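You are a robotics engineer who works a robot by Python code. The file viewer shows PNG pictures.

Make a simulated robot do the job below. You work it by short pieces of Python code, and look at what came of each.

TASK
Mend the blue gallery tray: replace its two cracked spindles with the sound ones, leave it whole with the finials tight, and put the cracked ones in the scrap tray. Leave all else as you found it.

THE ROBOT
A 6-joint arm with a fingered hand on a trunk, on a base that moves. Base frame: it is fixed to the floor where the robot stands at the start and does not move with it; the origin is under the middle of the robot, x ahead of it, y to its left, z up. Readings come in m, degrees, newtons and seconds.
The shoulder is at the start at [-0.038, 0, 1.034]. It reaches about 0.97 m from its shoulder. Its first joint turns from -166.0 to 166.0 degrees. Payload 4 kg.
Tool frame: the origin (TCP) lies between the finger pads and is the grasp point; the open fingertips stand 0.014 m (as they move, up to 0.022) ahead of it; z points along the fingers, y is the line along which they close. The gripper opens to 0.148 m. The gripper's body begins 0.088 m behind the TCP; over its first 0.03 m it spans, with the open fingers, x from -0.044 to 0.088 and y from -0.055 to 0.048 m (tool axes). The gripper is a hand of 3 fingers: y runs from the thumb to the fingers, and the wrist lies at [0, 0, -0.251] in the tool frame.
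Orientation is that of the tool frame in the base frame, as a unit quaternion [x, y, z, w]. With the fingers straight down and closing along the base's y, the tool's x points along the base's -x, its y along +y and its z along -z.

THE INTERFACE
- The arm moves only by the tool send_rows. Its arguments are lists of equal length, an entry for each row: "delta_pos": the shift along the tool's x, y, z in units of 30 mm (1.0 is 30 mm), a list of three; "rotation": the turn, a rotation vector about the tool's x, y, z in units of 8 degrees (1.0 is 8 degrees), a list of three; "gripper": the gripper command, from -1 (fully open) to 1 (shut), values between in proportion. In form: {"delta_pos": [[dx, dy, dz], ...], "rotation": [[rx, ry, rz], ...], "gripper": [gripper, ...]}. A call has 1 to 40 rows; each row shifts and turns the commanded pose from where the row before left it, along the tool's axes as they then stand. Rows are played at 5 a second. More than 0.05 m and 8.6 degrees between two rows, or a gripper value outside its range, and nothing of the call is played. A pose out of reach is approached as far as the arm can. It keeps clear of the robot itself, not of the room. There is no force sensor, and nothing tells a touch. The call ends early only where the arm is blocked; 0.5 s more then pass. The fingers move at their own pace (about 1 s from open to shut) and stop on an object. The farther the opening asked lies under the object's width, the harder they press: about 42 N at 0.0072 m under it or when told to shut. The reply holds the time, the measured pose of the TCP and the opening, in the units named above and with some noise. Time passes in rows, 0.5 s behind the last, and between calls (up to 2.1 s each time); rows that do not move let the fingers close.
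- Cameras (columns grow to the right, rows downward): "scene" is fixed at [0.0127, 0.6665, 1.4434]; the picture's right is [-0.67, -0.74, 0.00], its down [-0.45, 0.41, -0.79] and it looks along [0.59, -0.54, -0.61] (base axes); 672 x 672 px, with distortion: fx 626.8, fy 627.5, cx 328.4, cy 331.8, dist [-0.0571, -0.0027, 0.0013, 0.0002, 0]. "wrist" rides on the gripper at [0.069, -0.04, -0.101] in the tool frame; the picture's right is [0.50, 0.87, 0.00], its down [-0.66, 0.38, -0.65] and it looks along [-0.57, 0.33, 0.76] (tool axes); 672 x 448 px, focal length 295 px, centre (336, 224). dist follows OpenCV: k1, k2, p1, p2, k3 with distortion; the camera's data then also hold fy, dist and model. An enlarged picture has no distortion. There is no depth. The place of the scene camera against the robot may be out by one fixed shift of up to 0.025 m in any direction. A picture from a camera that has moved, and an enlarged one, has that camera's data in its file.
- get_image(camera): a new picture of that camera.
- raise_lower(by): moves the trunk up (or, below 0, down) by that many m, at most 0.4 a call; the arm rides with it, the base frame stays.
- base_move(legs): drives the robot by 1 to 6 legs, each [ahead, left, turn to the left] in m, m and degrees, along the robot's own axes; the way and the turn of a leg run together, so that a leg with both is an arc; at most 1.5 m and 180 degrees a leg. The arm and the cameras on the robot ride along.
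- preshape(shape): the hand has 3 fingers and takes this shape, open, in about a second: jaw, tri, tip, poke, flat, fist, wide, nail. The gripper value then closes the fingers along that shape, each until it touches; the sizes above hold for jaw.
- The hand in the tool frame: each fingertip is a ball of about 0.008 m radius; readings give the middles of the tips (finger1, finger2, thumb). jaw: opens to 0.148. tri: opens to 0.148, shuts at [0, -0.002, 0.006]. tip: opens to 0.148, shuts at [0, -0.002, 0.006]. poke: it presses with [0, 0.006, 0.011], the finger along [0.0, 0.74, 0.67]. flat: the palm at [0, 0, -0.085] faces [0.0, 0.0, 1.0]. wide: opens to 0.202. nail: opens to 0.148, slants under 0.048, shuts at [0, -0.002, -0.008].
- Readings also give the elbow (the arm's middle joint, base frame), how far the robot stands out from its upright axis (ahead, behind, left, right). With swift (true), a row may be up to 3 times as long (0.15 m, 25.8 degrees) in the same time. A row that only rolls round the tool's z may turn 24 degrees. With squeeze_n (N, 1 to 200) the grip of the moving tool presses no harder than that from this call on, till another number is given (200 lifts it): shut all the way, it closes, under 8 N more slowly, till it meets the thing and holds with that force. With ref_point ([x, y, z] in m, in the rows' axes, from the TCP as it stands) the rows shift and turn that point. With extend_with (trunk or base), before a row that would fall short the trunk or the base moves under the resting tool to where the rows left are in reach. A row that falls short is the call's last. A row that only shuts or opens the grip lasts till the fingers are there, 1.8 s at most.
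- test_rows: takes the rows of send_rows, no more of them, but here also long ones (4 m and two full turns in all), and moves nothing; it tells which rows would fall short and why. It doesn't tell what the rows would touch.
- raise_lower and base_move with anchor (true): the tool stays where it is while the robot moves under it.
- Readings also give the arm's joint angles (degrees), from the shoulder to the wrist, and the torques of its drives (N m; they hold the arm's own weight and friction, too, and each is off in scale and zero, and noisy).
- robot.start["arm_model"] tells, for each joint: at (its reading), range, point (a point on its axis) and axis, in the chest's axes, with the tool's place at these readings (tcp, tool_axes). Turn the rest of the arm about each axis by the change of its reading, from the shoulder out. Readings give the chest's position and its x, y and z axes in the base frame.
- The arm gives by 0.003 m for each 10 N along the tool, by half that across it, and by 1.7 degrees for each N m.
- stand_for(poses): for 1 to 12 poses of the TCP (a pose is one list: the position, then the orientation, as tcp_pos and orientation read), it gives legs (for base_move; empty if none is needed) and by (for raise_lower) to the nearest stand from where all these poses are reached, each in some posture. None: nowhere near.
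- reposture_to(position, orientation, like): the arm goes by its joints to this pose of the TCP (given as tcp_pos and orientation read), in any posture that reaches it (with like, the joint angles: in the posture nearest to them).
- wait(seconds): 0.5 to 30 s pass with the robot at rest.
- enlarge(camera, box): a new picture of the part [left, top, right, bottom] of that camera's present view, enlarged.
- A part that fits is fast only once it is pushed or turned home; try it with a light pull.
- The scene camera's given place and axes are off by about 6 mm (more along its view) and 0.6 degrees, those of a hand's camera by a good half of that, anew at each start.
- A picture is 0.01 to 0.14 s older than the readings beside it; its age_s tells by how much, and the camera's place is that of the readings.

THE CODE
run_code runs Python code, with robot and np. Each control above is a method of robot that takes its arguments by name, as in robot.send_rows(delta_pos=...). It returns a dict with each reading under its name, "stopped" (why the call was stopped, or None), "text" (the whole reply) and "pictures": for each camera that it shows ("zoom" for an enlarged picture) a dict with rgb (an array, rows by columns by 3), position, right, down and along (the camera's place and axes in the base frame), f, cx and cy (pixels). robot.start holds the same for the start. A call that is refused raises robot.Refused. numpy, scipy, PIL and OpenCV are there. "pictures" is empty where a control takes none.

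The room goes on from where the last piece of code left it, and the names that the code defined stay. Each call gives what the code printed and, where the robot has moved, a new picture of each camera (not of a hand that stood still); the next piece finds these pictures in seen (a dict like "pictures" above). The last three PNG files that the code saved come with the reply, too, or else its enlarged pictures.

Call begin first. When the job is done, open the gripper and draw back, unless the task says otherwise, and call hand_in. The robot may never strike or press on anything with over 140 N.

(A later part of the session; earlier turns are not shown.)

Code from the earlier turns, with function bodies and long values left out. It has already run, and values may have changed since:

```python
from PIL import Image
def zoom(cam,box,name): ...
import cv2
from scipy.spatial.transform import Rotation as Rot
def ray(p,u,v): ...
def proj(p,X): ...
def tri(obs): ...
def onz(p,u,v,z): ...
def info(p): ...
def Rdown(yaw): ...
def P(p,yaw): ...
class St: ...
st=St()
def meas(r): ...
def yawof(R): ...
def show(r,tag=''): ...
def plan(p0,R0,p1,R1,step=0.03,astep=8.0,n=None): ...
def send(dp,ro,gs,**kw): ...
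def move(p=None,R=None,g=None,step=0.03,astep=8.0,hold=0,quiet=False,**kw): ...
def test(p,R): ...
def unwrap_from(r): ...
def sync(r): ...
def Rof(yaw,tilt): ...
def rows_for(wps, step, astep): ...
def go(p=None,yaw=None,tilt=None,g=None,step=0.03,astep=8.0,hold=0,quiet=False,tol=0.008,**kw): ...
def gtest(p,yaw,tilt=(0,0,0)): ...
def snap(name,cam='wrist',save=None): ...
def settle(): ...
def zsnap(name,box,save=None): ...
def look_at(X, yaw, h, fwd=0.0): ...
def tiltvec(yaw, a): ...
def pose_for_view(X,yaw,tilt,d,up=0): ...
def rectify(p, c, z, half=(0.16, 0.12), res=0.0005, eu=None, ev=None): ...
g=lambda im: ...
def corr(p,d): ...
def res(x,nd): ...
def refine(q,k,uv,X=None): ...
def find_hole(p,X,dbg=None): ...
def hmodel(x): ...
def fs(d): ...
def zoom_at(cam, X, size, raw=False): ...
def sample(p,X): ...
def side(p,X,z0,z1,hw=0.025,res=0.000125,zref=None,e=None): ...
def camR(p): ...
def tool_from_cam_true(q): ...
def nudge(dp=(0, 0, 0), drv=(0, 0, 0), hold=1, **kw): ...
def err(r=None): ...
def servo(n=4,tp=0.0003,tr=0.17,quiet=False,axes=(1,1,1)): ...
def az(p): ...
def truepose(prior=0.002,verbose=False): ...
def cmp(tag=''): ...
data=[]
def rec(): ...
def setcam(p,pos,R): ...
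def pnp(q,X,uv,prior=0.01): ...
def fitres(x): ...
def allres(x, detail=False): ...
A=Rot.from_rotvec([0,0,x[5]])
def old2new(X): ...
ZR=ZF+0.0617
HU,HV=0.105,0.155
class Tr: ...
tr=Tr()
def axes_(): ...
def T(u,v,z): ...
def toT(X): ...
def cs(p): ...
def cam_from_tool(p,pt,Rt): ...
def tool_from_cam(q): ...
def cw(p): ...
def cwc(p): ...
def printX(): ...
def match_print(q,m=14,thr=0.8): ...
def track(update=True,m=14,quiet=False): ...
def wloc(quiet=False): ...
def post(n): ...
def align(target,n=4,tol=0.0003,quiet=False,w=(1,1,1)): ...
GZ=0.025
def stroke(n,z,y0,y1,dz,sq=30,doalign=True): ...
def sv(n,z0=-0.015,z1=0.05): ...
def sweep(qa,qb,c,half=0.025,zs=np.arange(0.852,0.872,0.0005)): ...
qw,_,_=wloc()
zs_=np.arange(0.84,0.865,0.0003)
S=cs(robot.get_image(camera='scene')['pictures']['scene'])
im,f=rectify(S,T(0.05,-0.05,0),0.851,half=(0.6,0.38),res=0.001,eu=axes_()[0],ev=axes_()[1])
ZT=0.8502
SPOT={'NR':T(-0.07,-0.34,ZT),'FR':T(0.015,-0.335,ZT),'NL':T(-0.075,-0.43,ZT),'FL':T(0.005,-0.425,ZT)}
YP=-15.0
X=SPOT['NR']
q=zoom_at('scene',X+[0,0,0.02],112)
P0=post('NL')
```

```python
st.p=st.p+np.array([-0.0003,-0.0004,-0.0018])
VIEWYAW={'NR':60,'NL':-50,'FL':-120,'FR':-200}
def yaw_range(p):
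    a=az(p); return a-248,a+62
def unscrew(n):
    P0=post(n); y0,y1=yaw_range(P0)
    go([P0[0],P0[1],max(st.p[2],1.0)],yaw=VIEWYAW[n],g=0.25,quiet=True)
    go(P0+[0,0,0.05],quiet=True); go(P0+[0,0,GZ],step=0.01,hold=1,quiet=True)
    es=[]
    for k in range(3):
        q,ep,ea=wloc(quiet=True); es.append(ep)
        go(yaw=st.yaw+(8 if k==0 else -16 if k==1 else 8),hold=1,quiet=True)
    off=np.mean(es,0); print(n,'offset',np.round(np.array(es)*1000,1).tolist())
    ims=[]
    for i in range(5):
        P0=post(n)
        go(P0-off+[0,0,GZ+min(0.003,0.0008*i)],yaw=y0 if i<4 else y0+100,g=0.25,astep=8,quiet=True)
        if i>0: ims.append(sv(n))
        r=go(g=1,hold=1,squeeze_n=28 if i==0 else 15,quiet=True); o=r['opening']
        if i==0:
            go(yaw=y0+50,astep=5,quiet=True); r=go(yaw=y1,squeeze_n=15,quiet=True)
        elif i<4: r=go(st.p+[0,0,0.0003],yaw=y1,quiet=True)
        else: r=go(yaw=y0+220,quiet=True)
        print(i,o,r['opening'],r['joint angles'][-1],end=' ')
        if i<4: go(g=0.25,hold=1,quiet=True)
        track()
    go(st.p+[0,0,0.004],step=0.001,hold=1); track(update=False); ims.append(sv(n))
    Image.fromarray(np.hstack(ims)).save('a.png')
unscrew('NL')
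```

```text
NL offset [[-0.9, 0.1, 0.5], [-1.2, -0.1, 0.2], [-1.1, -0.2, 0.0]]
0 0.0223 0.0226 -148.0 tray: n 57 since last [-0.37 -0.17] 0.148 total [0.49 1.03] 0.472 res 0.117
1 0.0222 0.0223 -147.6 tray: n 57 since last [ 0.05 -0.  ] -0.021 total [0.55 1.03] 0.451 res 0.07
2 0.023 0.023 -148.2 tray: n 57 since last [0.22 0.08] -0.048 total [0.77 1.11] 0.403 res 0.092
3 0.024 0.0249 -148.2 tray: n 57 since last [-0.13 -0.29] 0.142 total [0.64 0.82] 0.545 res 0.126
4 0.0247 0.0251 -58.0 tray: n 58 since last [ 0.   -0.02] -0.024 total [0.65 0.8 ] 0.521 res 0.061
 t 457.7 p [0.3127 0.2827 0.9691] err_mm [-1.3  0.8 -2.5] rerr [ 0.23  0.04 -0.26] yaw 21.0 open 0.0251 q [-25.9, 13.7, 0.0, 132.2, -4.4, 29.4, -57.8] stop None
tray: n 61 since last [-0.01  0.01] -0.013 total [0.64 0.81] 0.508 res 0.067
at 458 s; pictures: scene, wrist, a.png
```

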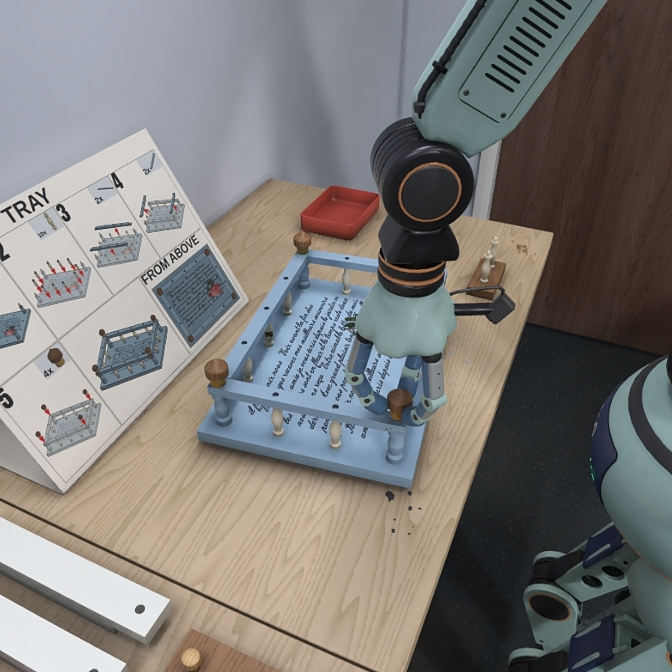

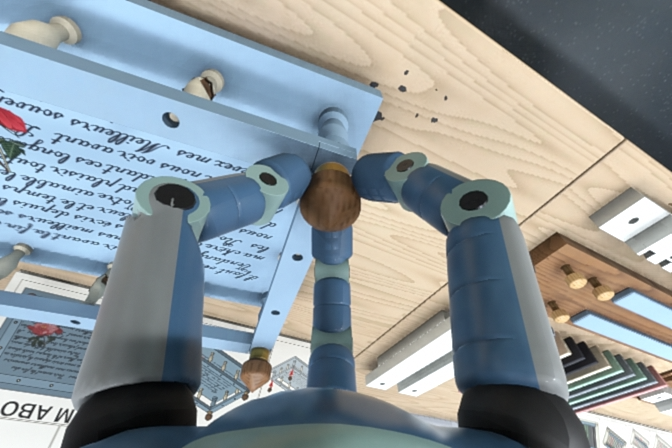

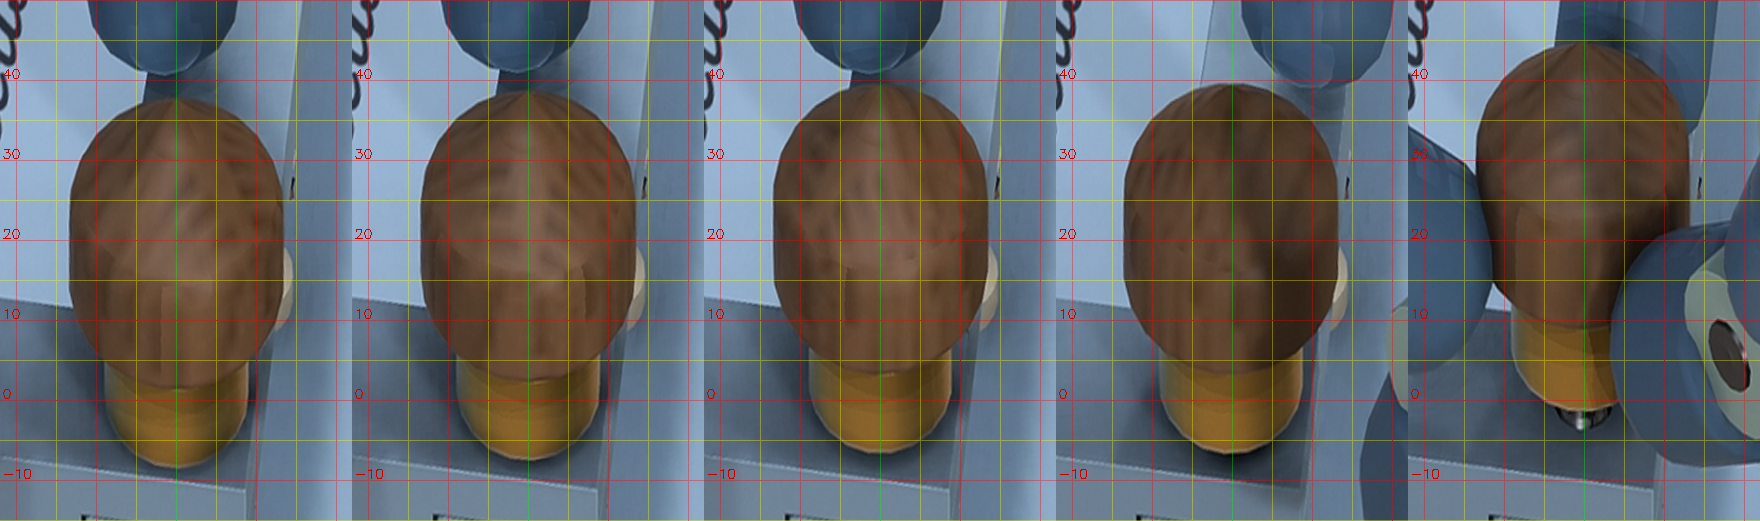

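```python
def putdown(n,h):
    X=SPOT[n]
    go(st.p+[0,0,0.012],step=0.003,quiet=True); go([st.p[0],st.p[1],1.03],quiet=True)
    go([X[0],X[1],1.03],yaw=-45,quiet=True)
    go(X+[0,0,0.06],quiet=True); go(X+[0,0,h+0.005],step=0.008,quiet=True)
    go(X+[0,0,h-0.001],step=0.0015,hold=1)
    go(g=0.4,hold=1,quiet=True); go(st.p+[0,0,0.03],step=0.01,quiet=True); go([X[0],X[1],1.03],quiet=True)
    q=zoom_at('scene',X+[0,0,0.02],112); Image.fromarray(side(q,X,ZT-0.015,ZT+0.05,hw=0.03)).save('b.png')
putdown('NL',st.p[2]-(ZR+0.0075))
P0=post('FL'); go([P0[0],P0[1],1.03],yaw=VIEWYAW['FL'],g=0.25)
```

```text
t 467.9 p [ 0.6423 -0.2006  0.8725] err_mm [-1.   0.6 -1. ] rerr [-0.32  0.13 -0.03] yaw -45.0 open 0.0249 q [44.1, 52.1, 0.0, 78.9, 4.7, 45.6, -68.6] stop None
 t 476.1 p [0.4909 0.3906 1.0282] err_mm [-1.1 -1.1 -1.8] rerr [-0.2  -0.11  0.16] yaw -119.8 open 0.0565 q [-19.4, 31.0, 0.0, 87.8, -2.3, 56.3, 74.2] stop None
at 476 s; pictures: scene, wrist, b.png
```

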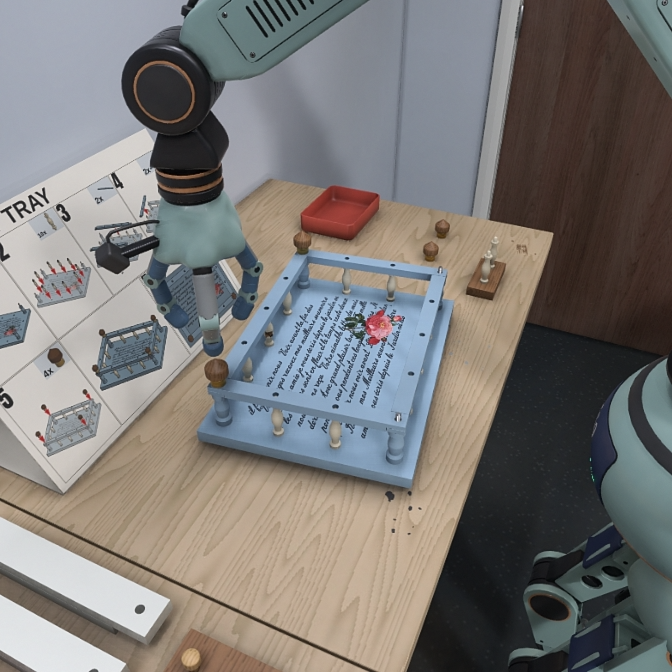

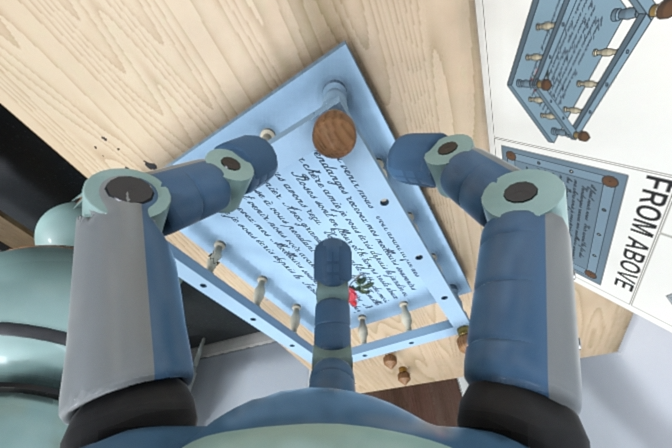

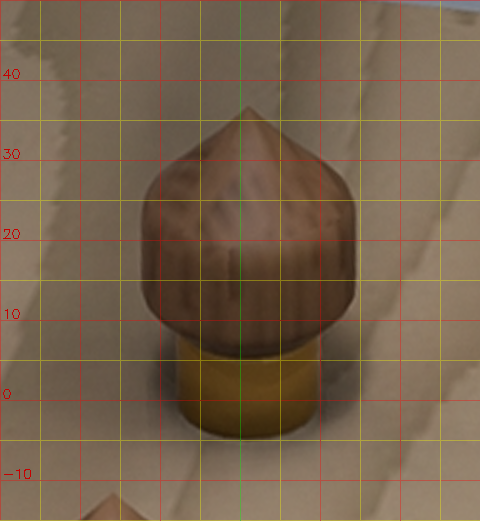

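```python
unscrew('FL')
```

```text
FL offset [[-1.9, 0.2, -3.9], [-1.7, 0.9, -3.7], [-0.8, 1.3, -3.4]]
0 0.0206 0.0206 -150.7 tray: n 86 since last [-0.01 -0.  ] -0.009 total [0.63 0.79] 0.512 res 0.065
1 0.0233 0.0241 -151.0 tray: n 86 since last [-0. -0.] -0.002 total [0.63 0.79] 0.51 res 0.064
2 0.0222 0.022 -150.6 tray: n 86 since last [ 0.   -0.01] -0.001 total [0.64 0.79] 0.509 res 0.062
3 0.023 0.0236 -150.7 tray: n 86 since last [0. 0.] -0.001 total [0.64 0.79] 0.508 res 0.062
4 0.0232 0.0229 -60.6 tray: n 86 since last [ 0. -0.] -0.0 total [0.64 0.79] 0.507 res 0.062
 t 567.7 p [0.4916 0.3907 0.9675] err_mm [-1.9 -0.2 -8. ] rerr [-0.13  0.1  -0.18] yaw 14.5 open 0.0231 q [-19.2, 36.2, 0.0, 89.7, -2.2, 49.5, -60.3] stop None
clock: 567.7
tcp_pos: [0.4916, 0.3907, 0.9675]
orientation: [-0.126, 0.992, -0.001, -0.001]
opening: 0.0231
shape: jaw
fingertips: [[0.0163, 0.01, 0.0054], [-0.0162, 0.01, 0.0059], [0.0002, -0.0184, 0.0055]]
joint angles: [-19.2, 36.2, 0.0, 89.7, -2.2, 49.5, -60.3]
joint torques: [-0.56, -21.08, -0.01, -5.15, -0.08, 0.11, 0.07]
elbow: [0.2849, 0.1909, 1.4149]
joints allow a turn about the tool's z of: [230.0, -110.0]
trunk travel left (down, up): [-0.305, 0.012]
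robot x, y, heading: [0.0875, 0.0166, 23.4]
stands out: [0.578, 0.26, 0.337, 0.26]
chest position: [0.0523, -0.0006, 1.1613]
chest axes: [[0.9126, 0.3988, -0.0901], [-0.4004, 0.9163, 0.0], [0.0825, 0.0361, 0.9959]]
SHORT t 567.7 p [0.4916 0.3907 0.9675] err_mm [-1.9 -0.2 -8. ] rerr [-0.13  0.1  -0.18] yaw 14.5 open 0.0231 q [-19.2, 36.2, 0.0, 89.7, -2.2, 49.5, -60.3] stop None
Traceback (most recent call last):
  File "code38", line 1, in <module>
    unscrew('FL')
    ~~~~~~~^^^^^^
  File "code36", line 28, in unscrew
    go(st.p+[0,0,0.004],step=0.001,hold=1); track(update=False); ims.append(sv(n))
    ~~^^^^^^^^^^^^^^^^^^^^^^^^^^^^^^^^^^^^
  File "code11", line 32, in go
    print(r['text']); show(r,'SHORT'); sync(r); raise RuntimeError('short')
                                                ^^^^^^^^^^^^^^^^^^^^^^^^^^^
RuntimeError: short
at 568 s; pictures: scene, wrist, 485_zoom.png, 487_zoom.png, 490_zoom.png
```

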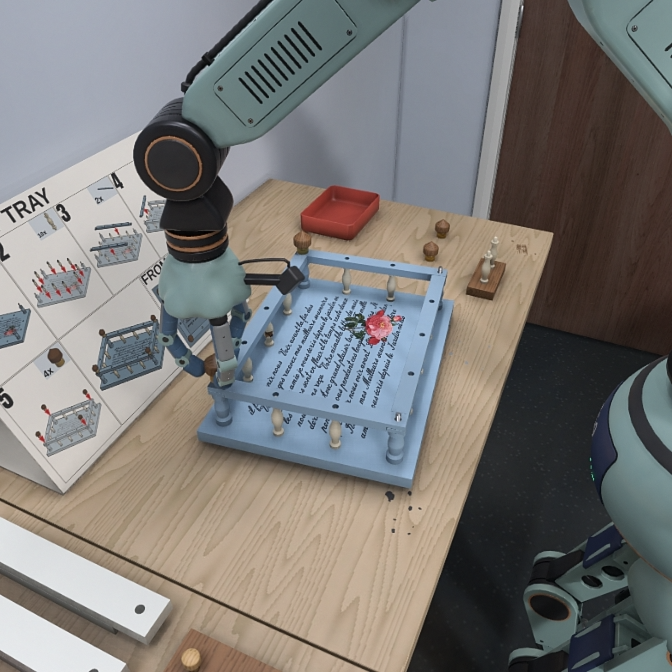

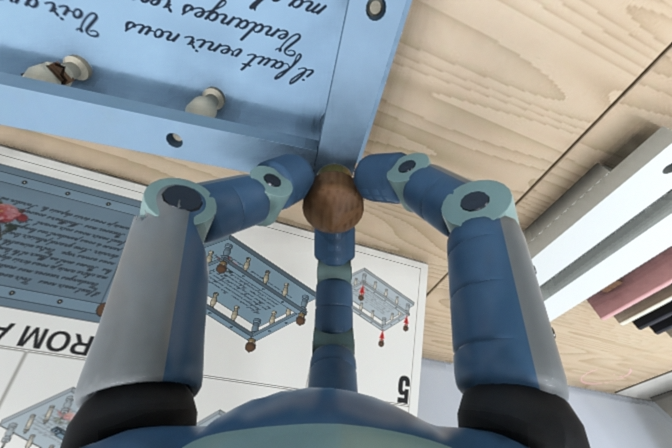

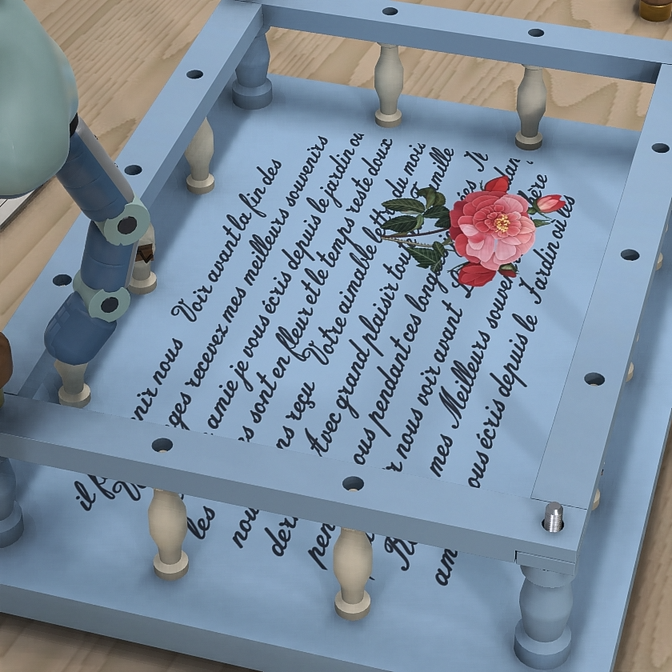

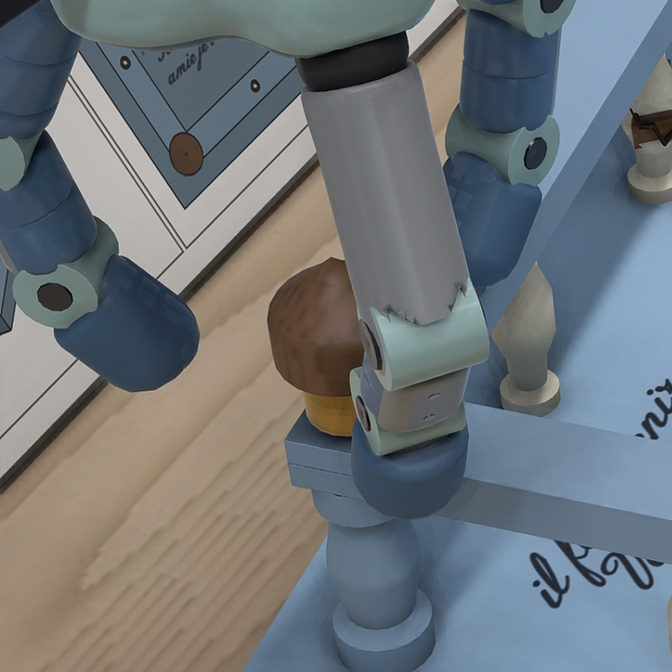

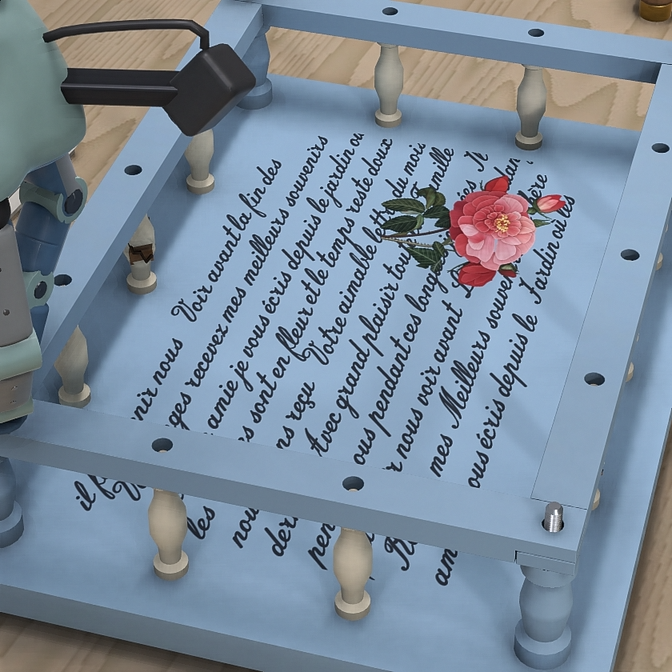

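```python
track(update=False); wloc()
ims=[sv('FL')]
go(st.p+[0,0,0.003],step=0.001,hold=1); track(update=False); wloc(); ims.append(sv('FL'))
Image.fromarray(np.hstack(ims)).save('a.png')
```

```text
tray: n 86 since last [0. 0.] -0.0 total [0.64 0.79] 0.507 res 0.061
wloc: too few 0
 t 568.6 p [0.4913 0.3919 0.9705] err_mm [-0.3  1.2  0. ] rerr [ 0. -0.  0.] yaw 14.5 open 0.0231 q [-19.2, 35.9, 0.0, 89.6, -2.2, 49.8, -60.3] stop None
tray: n 86 since last [0. 0.] 0.0 total [0.64 0.79] 0.507 res 0.061
wloc: too few 0
at 569 s; pictures: scene, wrist, a.png
```

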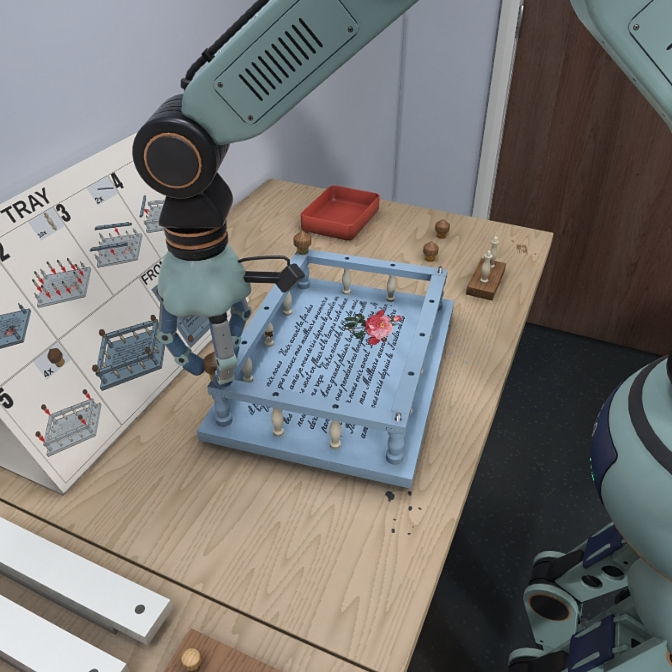

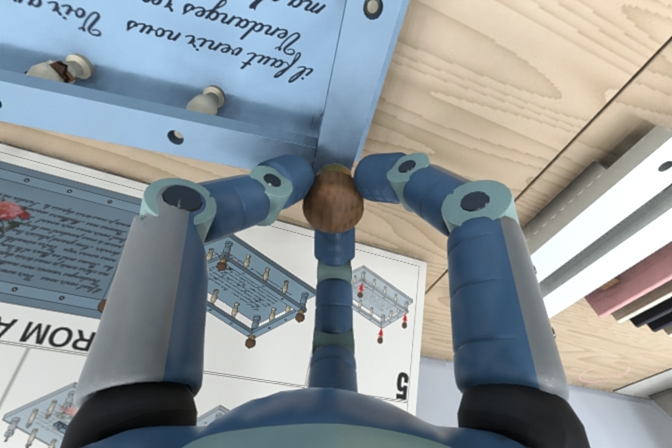

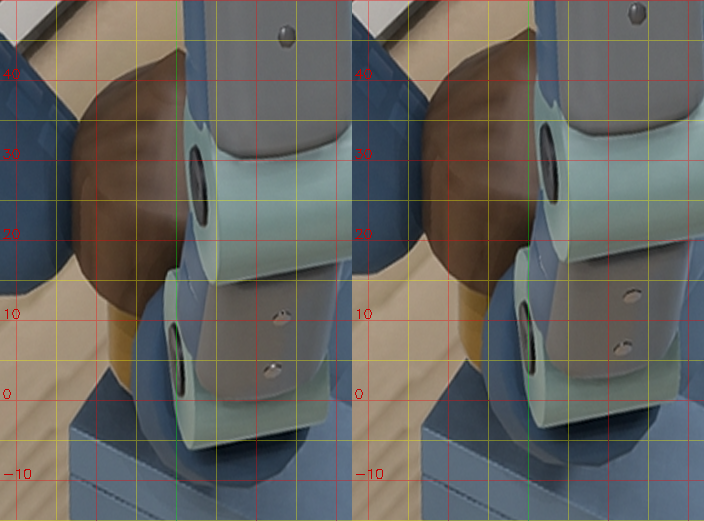

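```python
_send=send; LOG=[]
def send(dp,ro,gs,**kw):
    r=_send(dp,ro,gs,**kw); e,a=err(r); LOG.append((r['clock'],len(dp),gs[-1],np.round(st.p,4),np.round(e*1000,1),np.round(a,2),r['chest position'][2])); return r
def plog(n=30):
    for l in LOG[-n:]: print(*l)
putdown('FL',0.0212)
P0=post('FR'); go([P0[0],P0[1],1.03],yaw=VIEWYAW['FR'],g=0.25); wloc(); plog()
```

```text
t 578.9 p [ 0.7119 -0.1533  0.8717] err_mm [2.8 2.1 1.3] rerr [-0.02 -0.16  0.59] yaw -44.4 open 0.0227 q [38.2, 59.2, 0.0, 62.5, 3.7, 54.2, -62.2] stop None
 t 587.1 p [0.6544 0.1278 1.0298] err_mm [ 0.3  0.4 -0.2] rerr [0.04 0.03 0.3 ] yaw 160.3 open 0.055 q [12.5, 35.0, 0.0, 80.0, 1.2, 60.1, 120.3] stop None
wloc n 64 err mm [ 0.52  1.68 -0.46] deg [0.04 0.03 0.28] res 0.043
569.9 4 1 [0.4916 0.3907 0.9825] [0.4 0.  1.7] [ 0. -0.  0.] 1.1613
570.6 2 1 [0.4916 0.3907 1.03  ] [ 0.5 -0.2  0. ] [ 0. -0.  0.] 1.1613
575.1 20 1 [ 0.7091 -0.1554  1.03  ] [4.5 0.1 1.7] [0.07 0.05 0.44] 1.1613
576.4 4 1 [ 0.7091 -0.1554  0.9102] [ 5.5  1.3 -0.4] [-0.08 -0.01  0.44] 1.1613
577.9 5 1 [ 0.7091 -0.1554  0.8764] [2.5 1.8 0.3] [-0.08 -0.01  0.44] 1.1613
578.9 5 1 [ 0.7091 -0.1554  0.8704] [2.8 2.1 1.3] [-0.02 -0.16  0.59] 1.1613
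580.3 2 0.4 [ 0.7091 -0.1554  0.8704] [2.6 2.1 1. ] [-0.02 -0.16  0.48] 1.1613
581.3 3 0.4 [ 0.7091 -0.1554  0.9004] [4.1 1.9 1.5] [-0.06 -0.27  0.48] 1.1613
582.7 5 0.4 [ 0.7091 -0.1554  1.03  ] [ 2.4  2.1 -0.2] [-0.06 -0.27  0.48] 1.1613
587.1 20 0.25 [0.6541 0.1274 1.03  ] [ 0.3  0.4 -0.2] [0.04 0.03 0.3 ] 1.1613
at 587 s; pictures: scene, wrist, b.png
```

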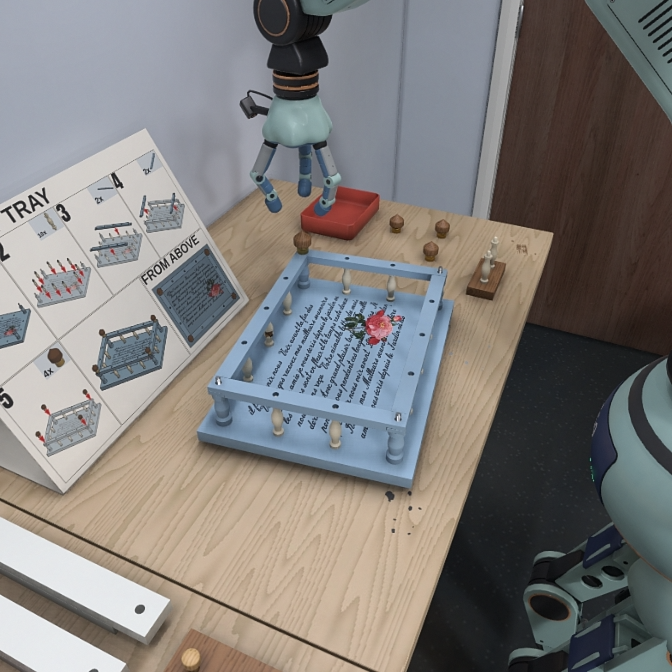

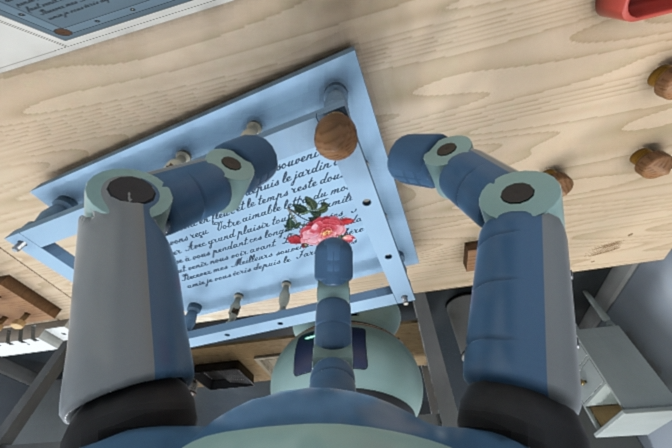

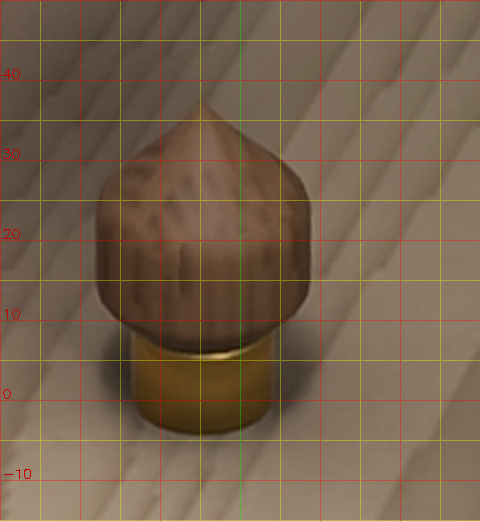

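```python
def rebook(ep=(0,0,0),ea=(0,0,0)):
    st.p=st.p+np.array(ep); st.R=Rot.from_rotvec(np.array(ea,float),degrees=True)*st.R
    y=yawof(st.R); st.yaw=y+360*np.round((st.yaw-y)/360); st.tilt=(st.R*Rdown(st.yaw).inv()).as_rotvec(degrees=True)
rebook([0.0005,0.0012,-0.0003],[0,0,0.35]); print(st.tilt); go(tilt=[0,0,0],quiet=True)
LOG.clear()
try: unscrew('FR')
finally: plog(60)
```

```text
[-0.1287  0.0985  0.0001]
FR offset [[0.3, 1.4, 1.7], [0.8, 0.6, 1.5], [0.3, 0.9, 1.6]]
0 0.0224 0.022 -153.2 tray: n 84 since last [0.39 0.  ] 0.115 total [1.03 0.79] 0.623 res 0.086
1 0.0217 0.0218 -153.4 tray: n 84 since last [0.51 0.01] 0.105 total [1.54 0.81] 0.728 res 0.065
2 0.024 0.024 -153.6 tray: n 84 since last [ 0.02 -0.16] -0.044 total [1.55 0.64] 0.683 res 0.094
3 0.0215 0.0225 -153.4 tray: n 84 since last [-0.38 -0.69] -0.26 total [ 1.18 -0.04] 0.424 res 0.084
4 0.0252 0.0249 -63.6 tray: n 84 since last [ 0.01 -0.  ] -0.013 total [ 1.19 -0.05] 0.41 res 0.072
 t 678.6 p [0.6543 0.1259 0.9684] err_mm [ 0.3  0.5 -1.8] rerr [ 0.49  0.16 -0.16] yaw -16.8 open 0.0253 q [12.8, 39.4, 0.0, 83.1, 1.9, 52.5, -63.5] stop None
tray: n 84 since last [0. 0.] -0.001 total [ 1.19 -0.05] 0.409 res 0.07
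587.9 1 0.25 [0.6541 0.1274 1.0297] [1.9 0.5 0. ] [ 0.02  0.11 -0.15] 1.1613
588.8 2 0.25 [0.6541 0.1274 0.9898] [0.9 0.3 1. ] [-0.09  0.13 -0.15] 1.1613
589.7 4 0.25 [0.6541 0.1274 0.9648] [0.4 0.  1.5] [-0.09  0.13 -0.15] 1.1613
590.2 2 0.25 [0.6541 0.1274 0.9648] [1.  0.5 2.8] [ 0.01  0.11 -0.29] 1.1613
590.9 3 0.25 [0.6541 0.1274 0.9648] [0.7 0.3 2.1] [ 0.03  0.11 -0.13] 1.1613
591.5 2 0.25 [0.6541 0.1274 0.9648] [0.6 0.6 2.2] [-0.    0.    0.08] 1.1613
592.8 5 0.25 [0.6536 0.1264 0.9632] [ 1.2 -0.3  1.7] [ 0.26  0.25 -0.24] 1.1613
595.1 2 1 [0.6536 0.1264 0.9632] [1.7 1.1 0.9] [ 0.05  0.1  -0.08] 1.1613
597.5 10 1 [0.6536 0.1264 0.9632] [1.8 1.4 1. ] [ 0.24  0.1  -0.36] 1.1613
604.4 33 1 [0.6536 0.1264 0.9632] [1.6 1.2 1.5] [ 0.09  0.07 -0.2 ] 1.1613
606.3 2 0.25 [0.6536 0.1264 0.9632] [2.  1.5 1. ] [ 0.18  0.14 -0.2 ] 1.1613
614.5 39 0.25 [0.6541 0.1268 0.964 ] [ 0.2  0.4 -0.5] [ 0.15 -0.21 -0.24] 1.1613
616.3 2 1 [0.6541 0.1268 0.964 ] [ 0.3  0.5 -0.7] [ 0.05 -0.16 -0.08] 1.1613
624.5 39 1 [0.6541 0.1268 0.9643] [ 1.3 -1.1  0.8] [ 0.11 -0.34  0.05] 1.1613
625.9 2 0.25 [0.6541 0.1268 0.9643] [ 1.4 -0.4  0.3] [ 0.14 -0.18 -0.04] 1.1613
634.2 39 0.25 [0.6548 0.1271 0.9648] [ 0.9  1.8 -1.2] [ 0.05 -0.16 -0.24] 1.1613
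636.1 2 1 [0.6548 0.1271 0.9648] [ 0.6  1.7 -1.5] [ 0.15 -0.21 -0.08] 1.1613
644.4 39 1 [0.6548 0.1271 0.9651] [-1.2 -1.4  0.2] [0.25 0.05 0.21] 1.1613
645.7 2 0.25 [0.6548 0.1271 0.9651] [-0.9  1.2 -0.9] [ 0.32 -0.05 -0.04] 1.1613
653.9 39 0.25 [0.6547 0.1268 0.9656] [ 1.  -0.3 -2.4] [-0.06 -0.36 -0.34] 1.1613
656.3 2 1 [0.6547 0.1268 0.9656] [ 0.7 -0.7 -2.9] [ 0.    0.   -0.18] 1.1613
664.5 39 1 [0.6547 0.1268 0.9659] [-0.7 -0.5 -0. ] [0.02 0.16 0.21] 1.1613
666.5 2 0.25 [0.6547 0.1268 0.9659] [ 0.6  0.4 -1.3] [ 0.25  0.05 -0.04] 1.1613
672.3 27 0.25 [0.654  0.1254 0.9662] [-1.5 -0.8 -1.6] [ 0.    0.   -0.04] 1.1613
674.2 2 1 [0.654  0.1254 0.9662] [-0.7 -0.1 -2.7] [ 0.    0.   -0.04] 1.1613
677.6 15 1 [0.654  0.1254 0.9662] [ 0.5  1.5 -3.2] [0.36 0.06 0.08] 1.1613
678.6 5 1 [0.654  0.1254 0.9702] [ 0.3  0.5 -1.8] [ 0.49  0.16 -0.16] 1.1613
at 679 s; pictures: scene, wrist, a.png
```

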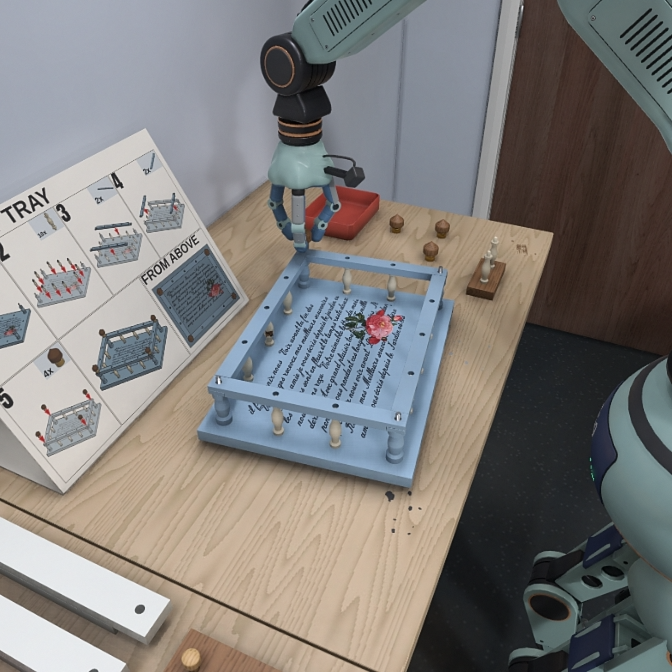

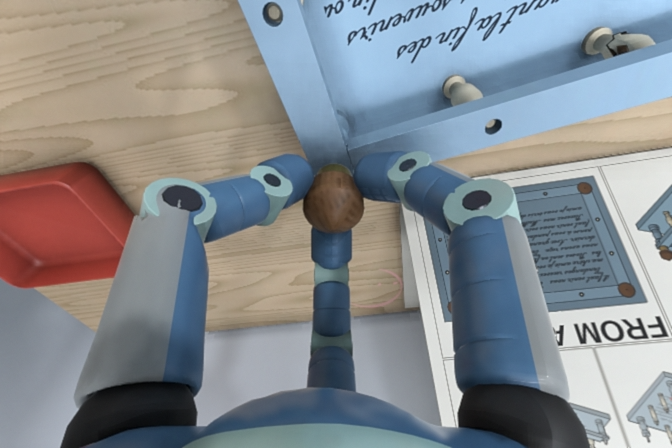

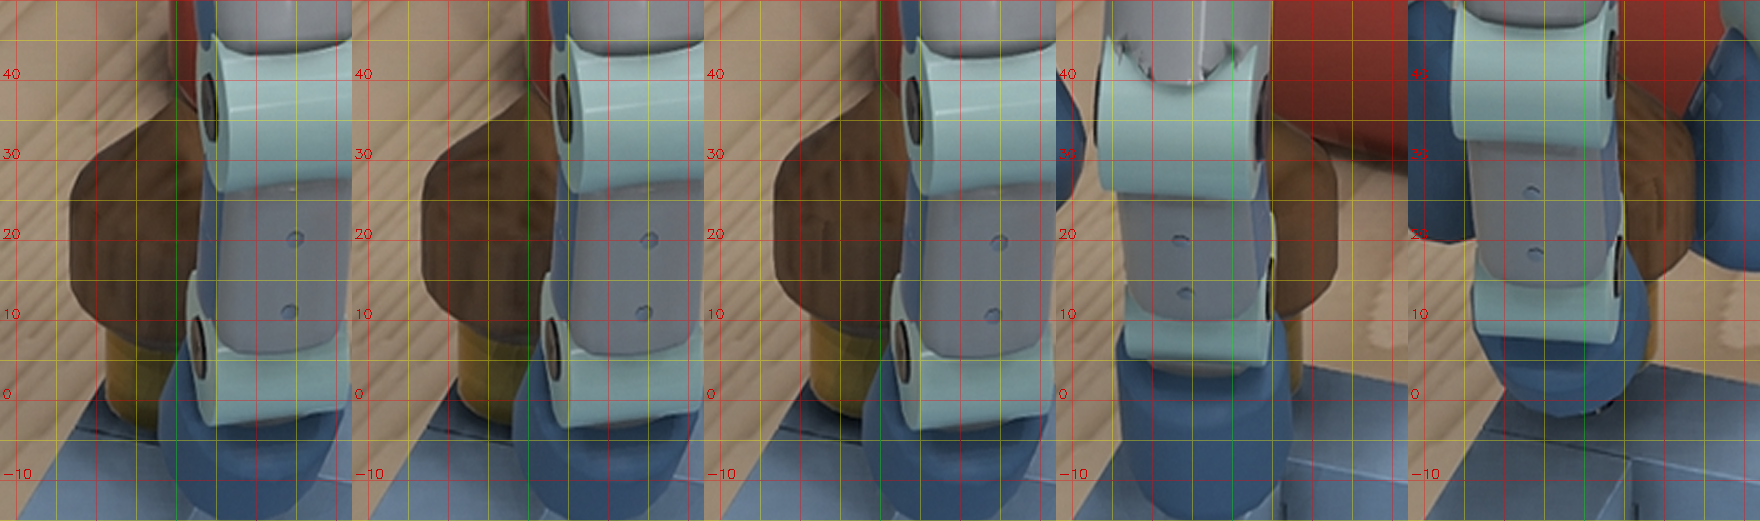

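```python
putdown('FR',0.0229)
go(T(0,0,1.04),yaw=-59,g=-1,hold=2); q,ep,ea=wloc(); track()
Image.fromarray(robot.enlarge(camera='scene',box=[185,185,515,515])['pictures']['zoom']['rgb']).save('a.png')
```

```text
t 686.7 p [ 0.6709 -0.0737  0.8718] err_mm [ 0.1 -0.4 -0.3] rerr [ 0.06 -0.15 -0.18] yaw -45.2 open 0.0251 q [31.9, 50.6, 0.0, 80.6, 4.0, 44.4, -55.9] stop None
 t 693.2 p [0.4811 0.2033 1.0349] err_mm [-3.  -0.5 -5.1] rerr [ 0.26 -0.01 -0.23] yaw -59.2 open 0.1463 q [-1.8, 15.5, 0.0, 112.5, 0.0, 46.7, -5.4] stop None
wloc n 81 err mm [-1.76 -0.1  -4.31] deg [ 0.29 -0.05 -0.23] res 0.061
tray: n 84 since last [ 0. -0.] -0.002 total [ 1.19 -0.05] 0.408 res 0.066
at 693 s; pictures: scene, wrist, b.png, a.png
```

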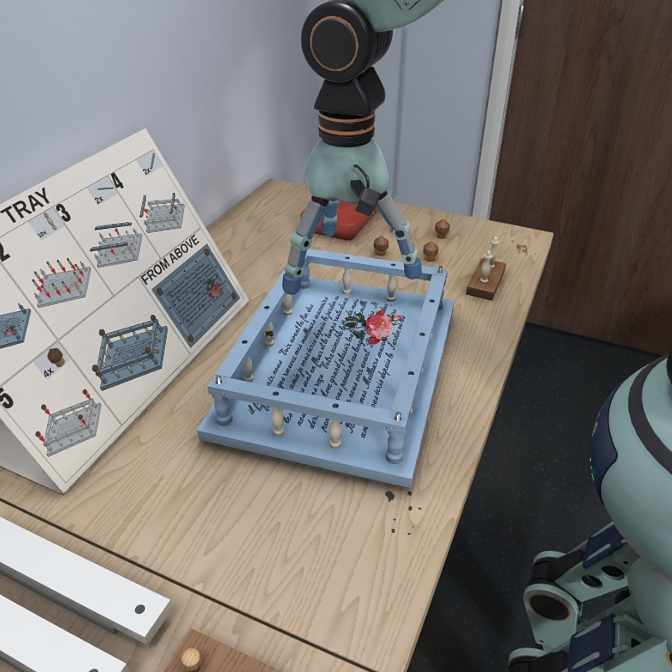

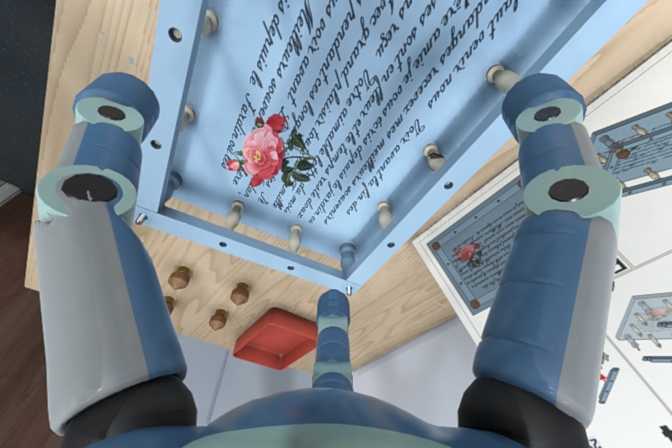

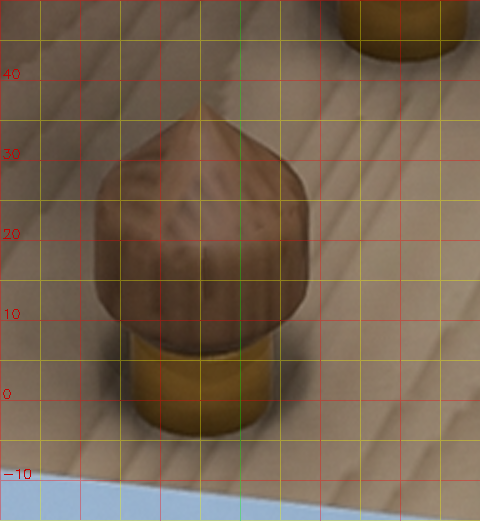

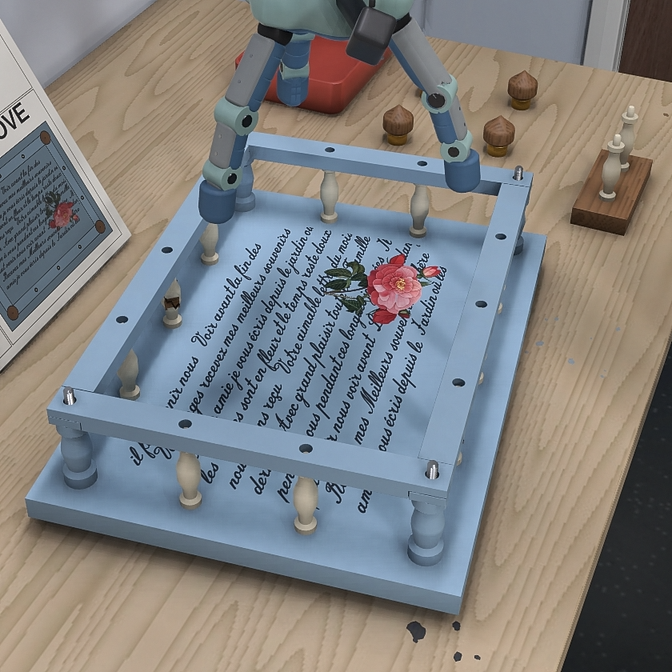

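```python
rebook(ep,ea*np.array([0.5,0.5,0.8]))
def settle_book(n=2,quiet=False,rot=0.5):
    # measure the true pose by the print and book it
    q,ep,ea=wloc(quiet=quiet)
    if ep is not None: rebook(ep,ea*rot)
    return q
def rail_tcp(c,yaw,ztop,dy=0.0053):
    a=np.radians(yaw+90); return np.array([c[0]+dy*np.cos(a),c[1]+dy*np.sin(a),ztop+0.002])
yw=tr.a
G=rail_tcp(T(0,HV,0),yw,ZR)
go(G+[0,0,0.05],yaw=yw,tilt=[0,0,0],g=0.1,hold=1,quiet=True); settle_book()
go(G+[0,0,0.015],step=0.01,hold=1,quiet=True); settle_book()
go(G,yaw=yw,tilt=[0,0,0],step=0.005,hold=1); wloc()
r=go(g=1,hold=2,squeeze_n=12); print(r['fingertips']); wloc(); track()
Image.fromarray(zoom_at('scene',G,140)['rgb']).save('a.png')
```

```text
wloc n 30 err mm [1.36 0.17 3.56] deg [0.15 0.07 0.15] res 0.082
wloc n 23 err mm [ 0.78 -1.44 -0.86] deg [ 0.02 -0.   -0.13] res 0.082
 t 698.1 p [0.401  0.3404 0.9414] err_mm [ 0.5 -0.2 -0.4] rerr [ 0.03 -0.11 -0.1 ] yaw 31.3 open 0.0674 q [-22.2, 27.5, 0.0, 113.0, -3.4, 34.7, -72.8] stop None
wloc n 20 err mm [ 0.79  0.1  -0.36] deg [ 0.03  0.06 -0.02] res 0.07
 t 700.7 p [0.4006 0.3409 0.9414] err_mm [ 0.1  0.3 -0.4] rerr [ 0.03 -0.11 -0.1 ] yaw 31.3 open 0.0231 q [-22.2, 27.5, 0.0, 113.0, -3.4, 34.7, -72.8] stop None
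[[0.0057, 0.0091, 0.002], [-0.0074, 0.0096, 0.0021], [-0.0007, -0.022, 0.0061]]
wloc n 28 err mm [ 0.47  0.55 -0.68] deg [ 0.16 -0.05 -0.05] res 0.058
tray: n 35 since last [-0.07  0.01] 0.006 total [ 1.12 -0.03] 0.414 res 0.048
at 701 s; pictures: scene, wrist, a.png
```

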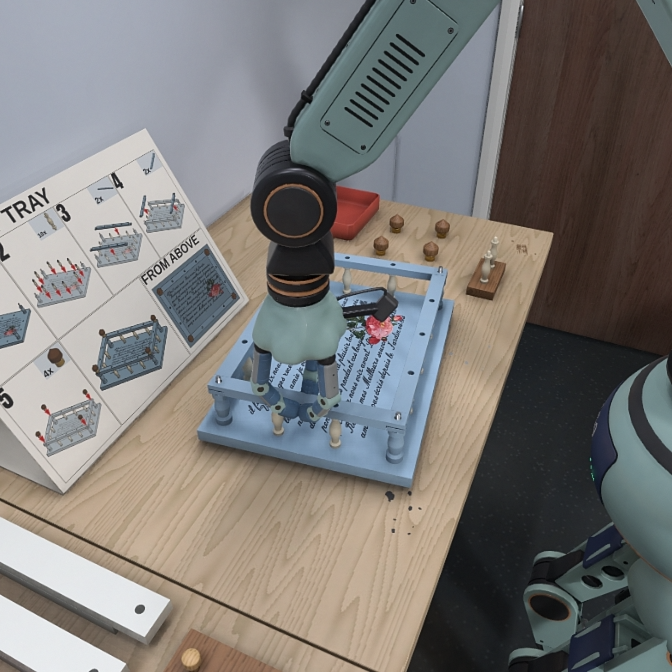

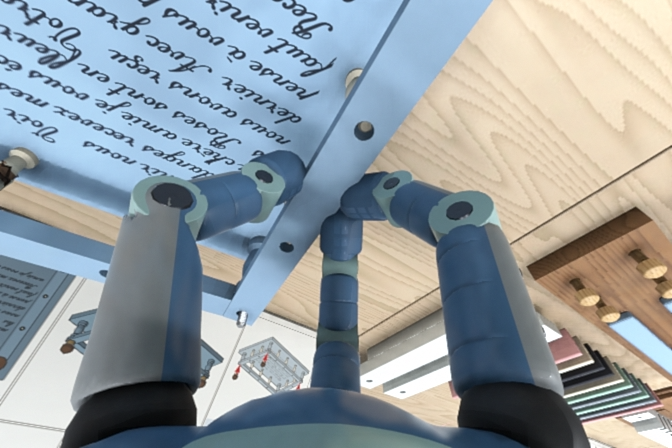

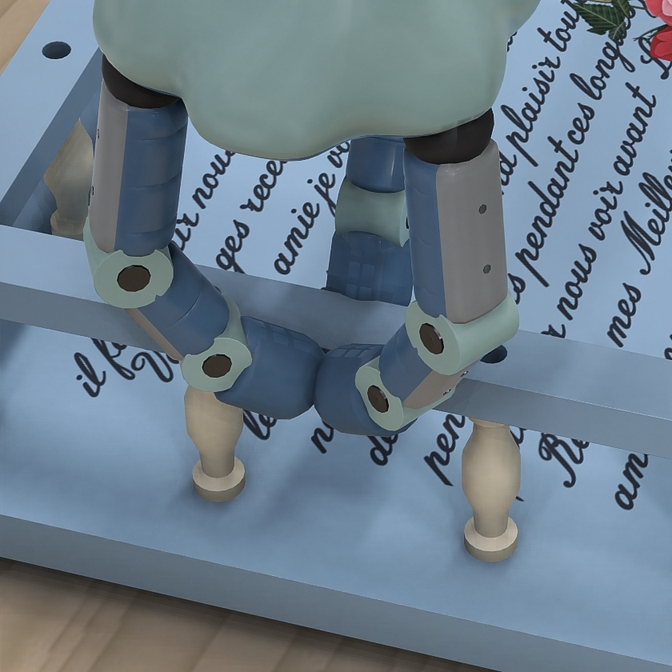

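```python
for sq in (3,6):
    go(g=0.2,hold=1,quiet=True)
    r=go(g=1,hold=8,squeeze_n=sq,quiet=True); print(sq,r['opening'],r['fingertips'])
    Image.fromarray(zoom_at('scene',G,112)['rgb']).save('a%d.png'%sq)
go(g=0.2,hold=1,quiet=True)
for gv in (0.55,0.6,0.65,0.7):
    r=go(g=gv,hold=2,squeeze_n=12,quiet=True); print(gv,r['opening'],r['fingertips'])
Image.fromarray(zoom_at('scene',G,112)['rgb']).save('b.png')
wloc(); track();
```

```text
3 0.0242 [[0.0149, 0.0097, 0.0062], [-0.0142, 0.0103, 0.006], [0.001, -0.0226, 0.006]]
6 0.0244 [[0.0144, 0.0112, 0.0031], [-0.0139, 0.0109, 0.0039], [0.0005, -0.0202, 0.0059]]
0.55 0.0322 [[0.0223, 0.0128, 0.0063], [-0.0208, 0.012, 0.0062], [-0.0009, -0.0246, 0.0061]]
0.6 0.0267 [[0.0137, 0.0101, 0.0035], [-0.0127, 0.0101, 0.0045], [0.0001, -0.0227, 0.0059]]
0.65 0.0256 [[0.013, 0.0096, 0.0052], [-0.0108, 0.0102, 0.0041], [0.0001, -0.0227, 0.0059]]
0.7 0.0229 [[0.0071, 0.0099, 0.0029], [-0.0073, 0.0097, 0.0028], [0.0002, -0.0224, 0.0066]]
wloc n 28 err mm [ 0.57  0.5  -0.34] deg [-0.01 -0.07 -0.09] res 0.044
tray: n 35 since last [-0.02 -0.  ] -0.005 total [ 1.1  -0.04] 0.409 res 0.049
at 717 s; pictures: scene, wrist, a3.png, a6.png, b.png
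```

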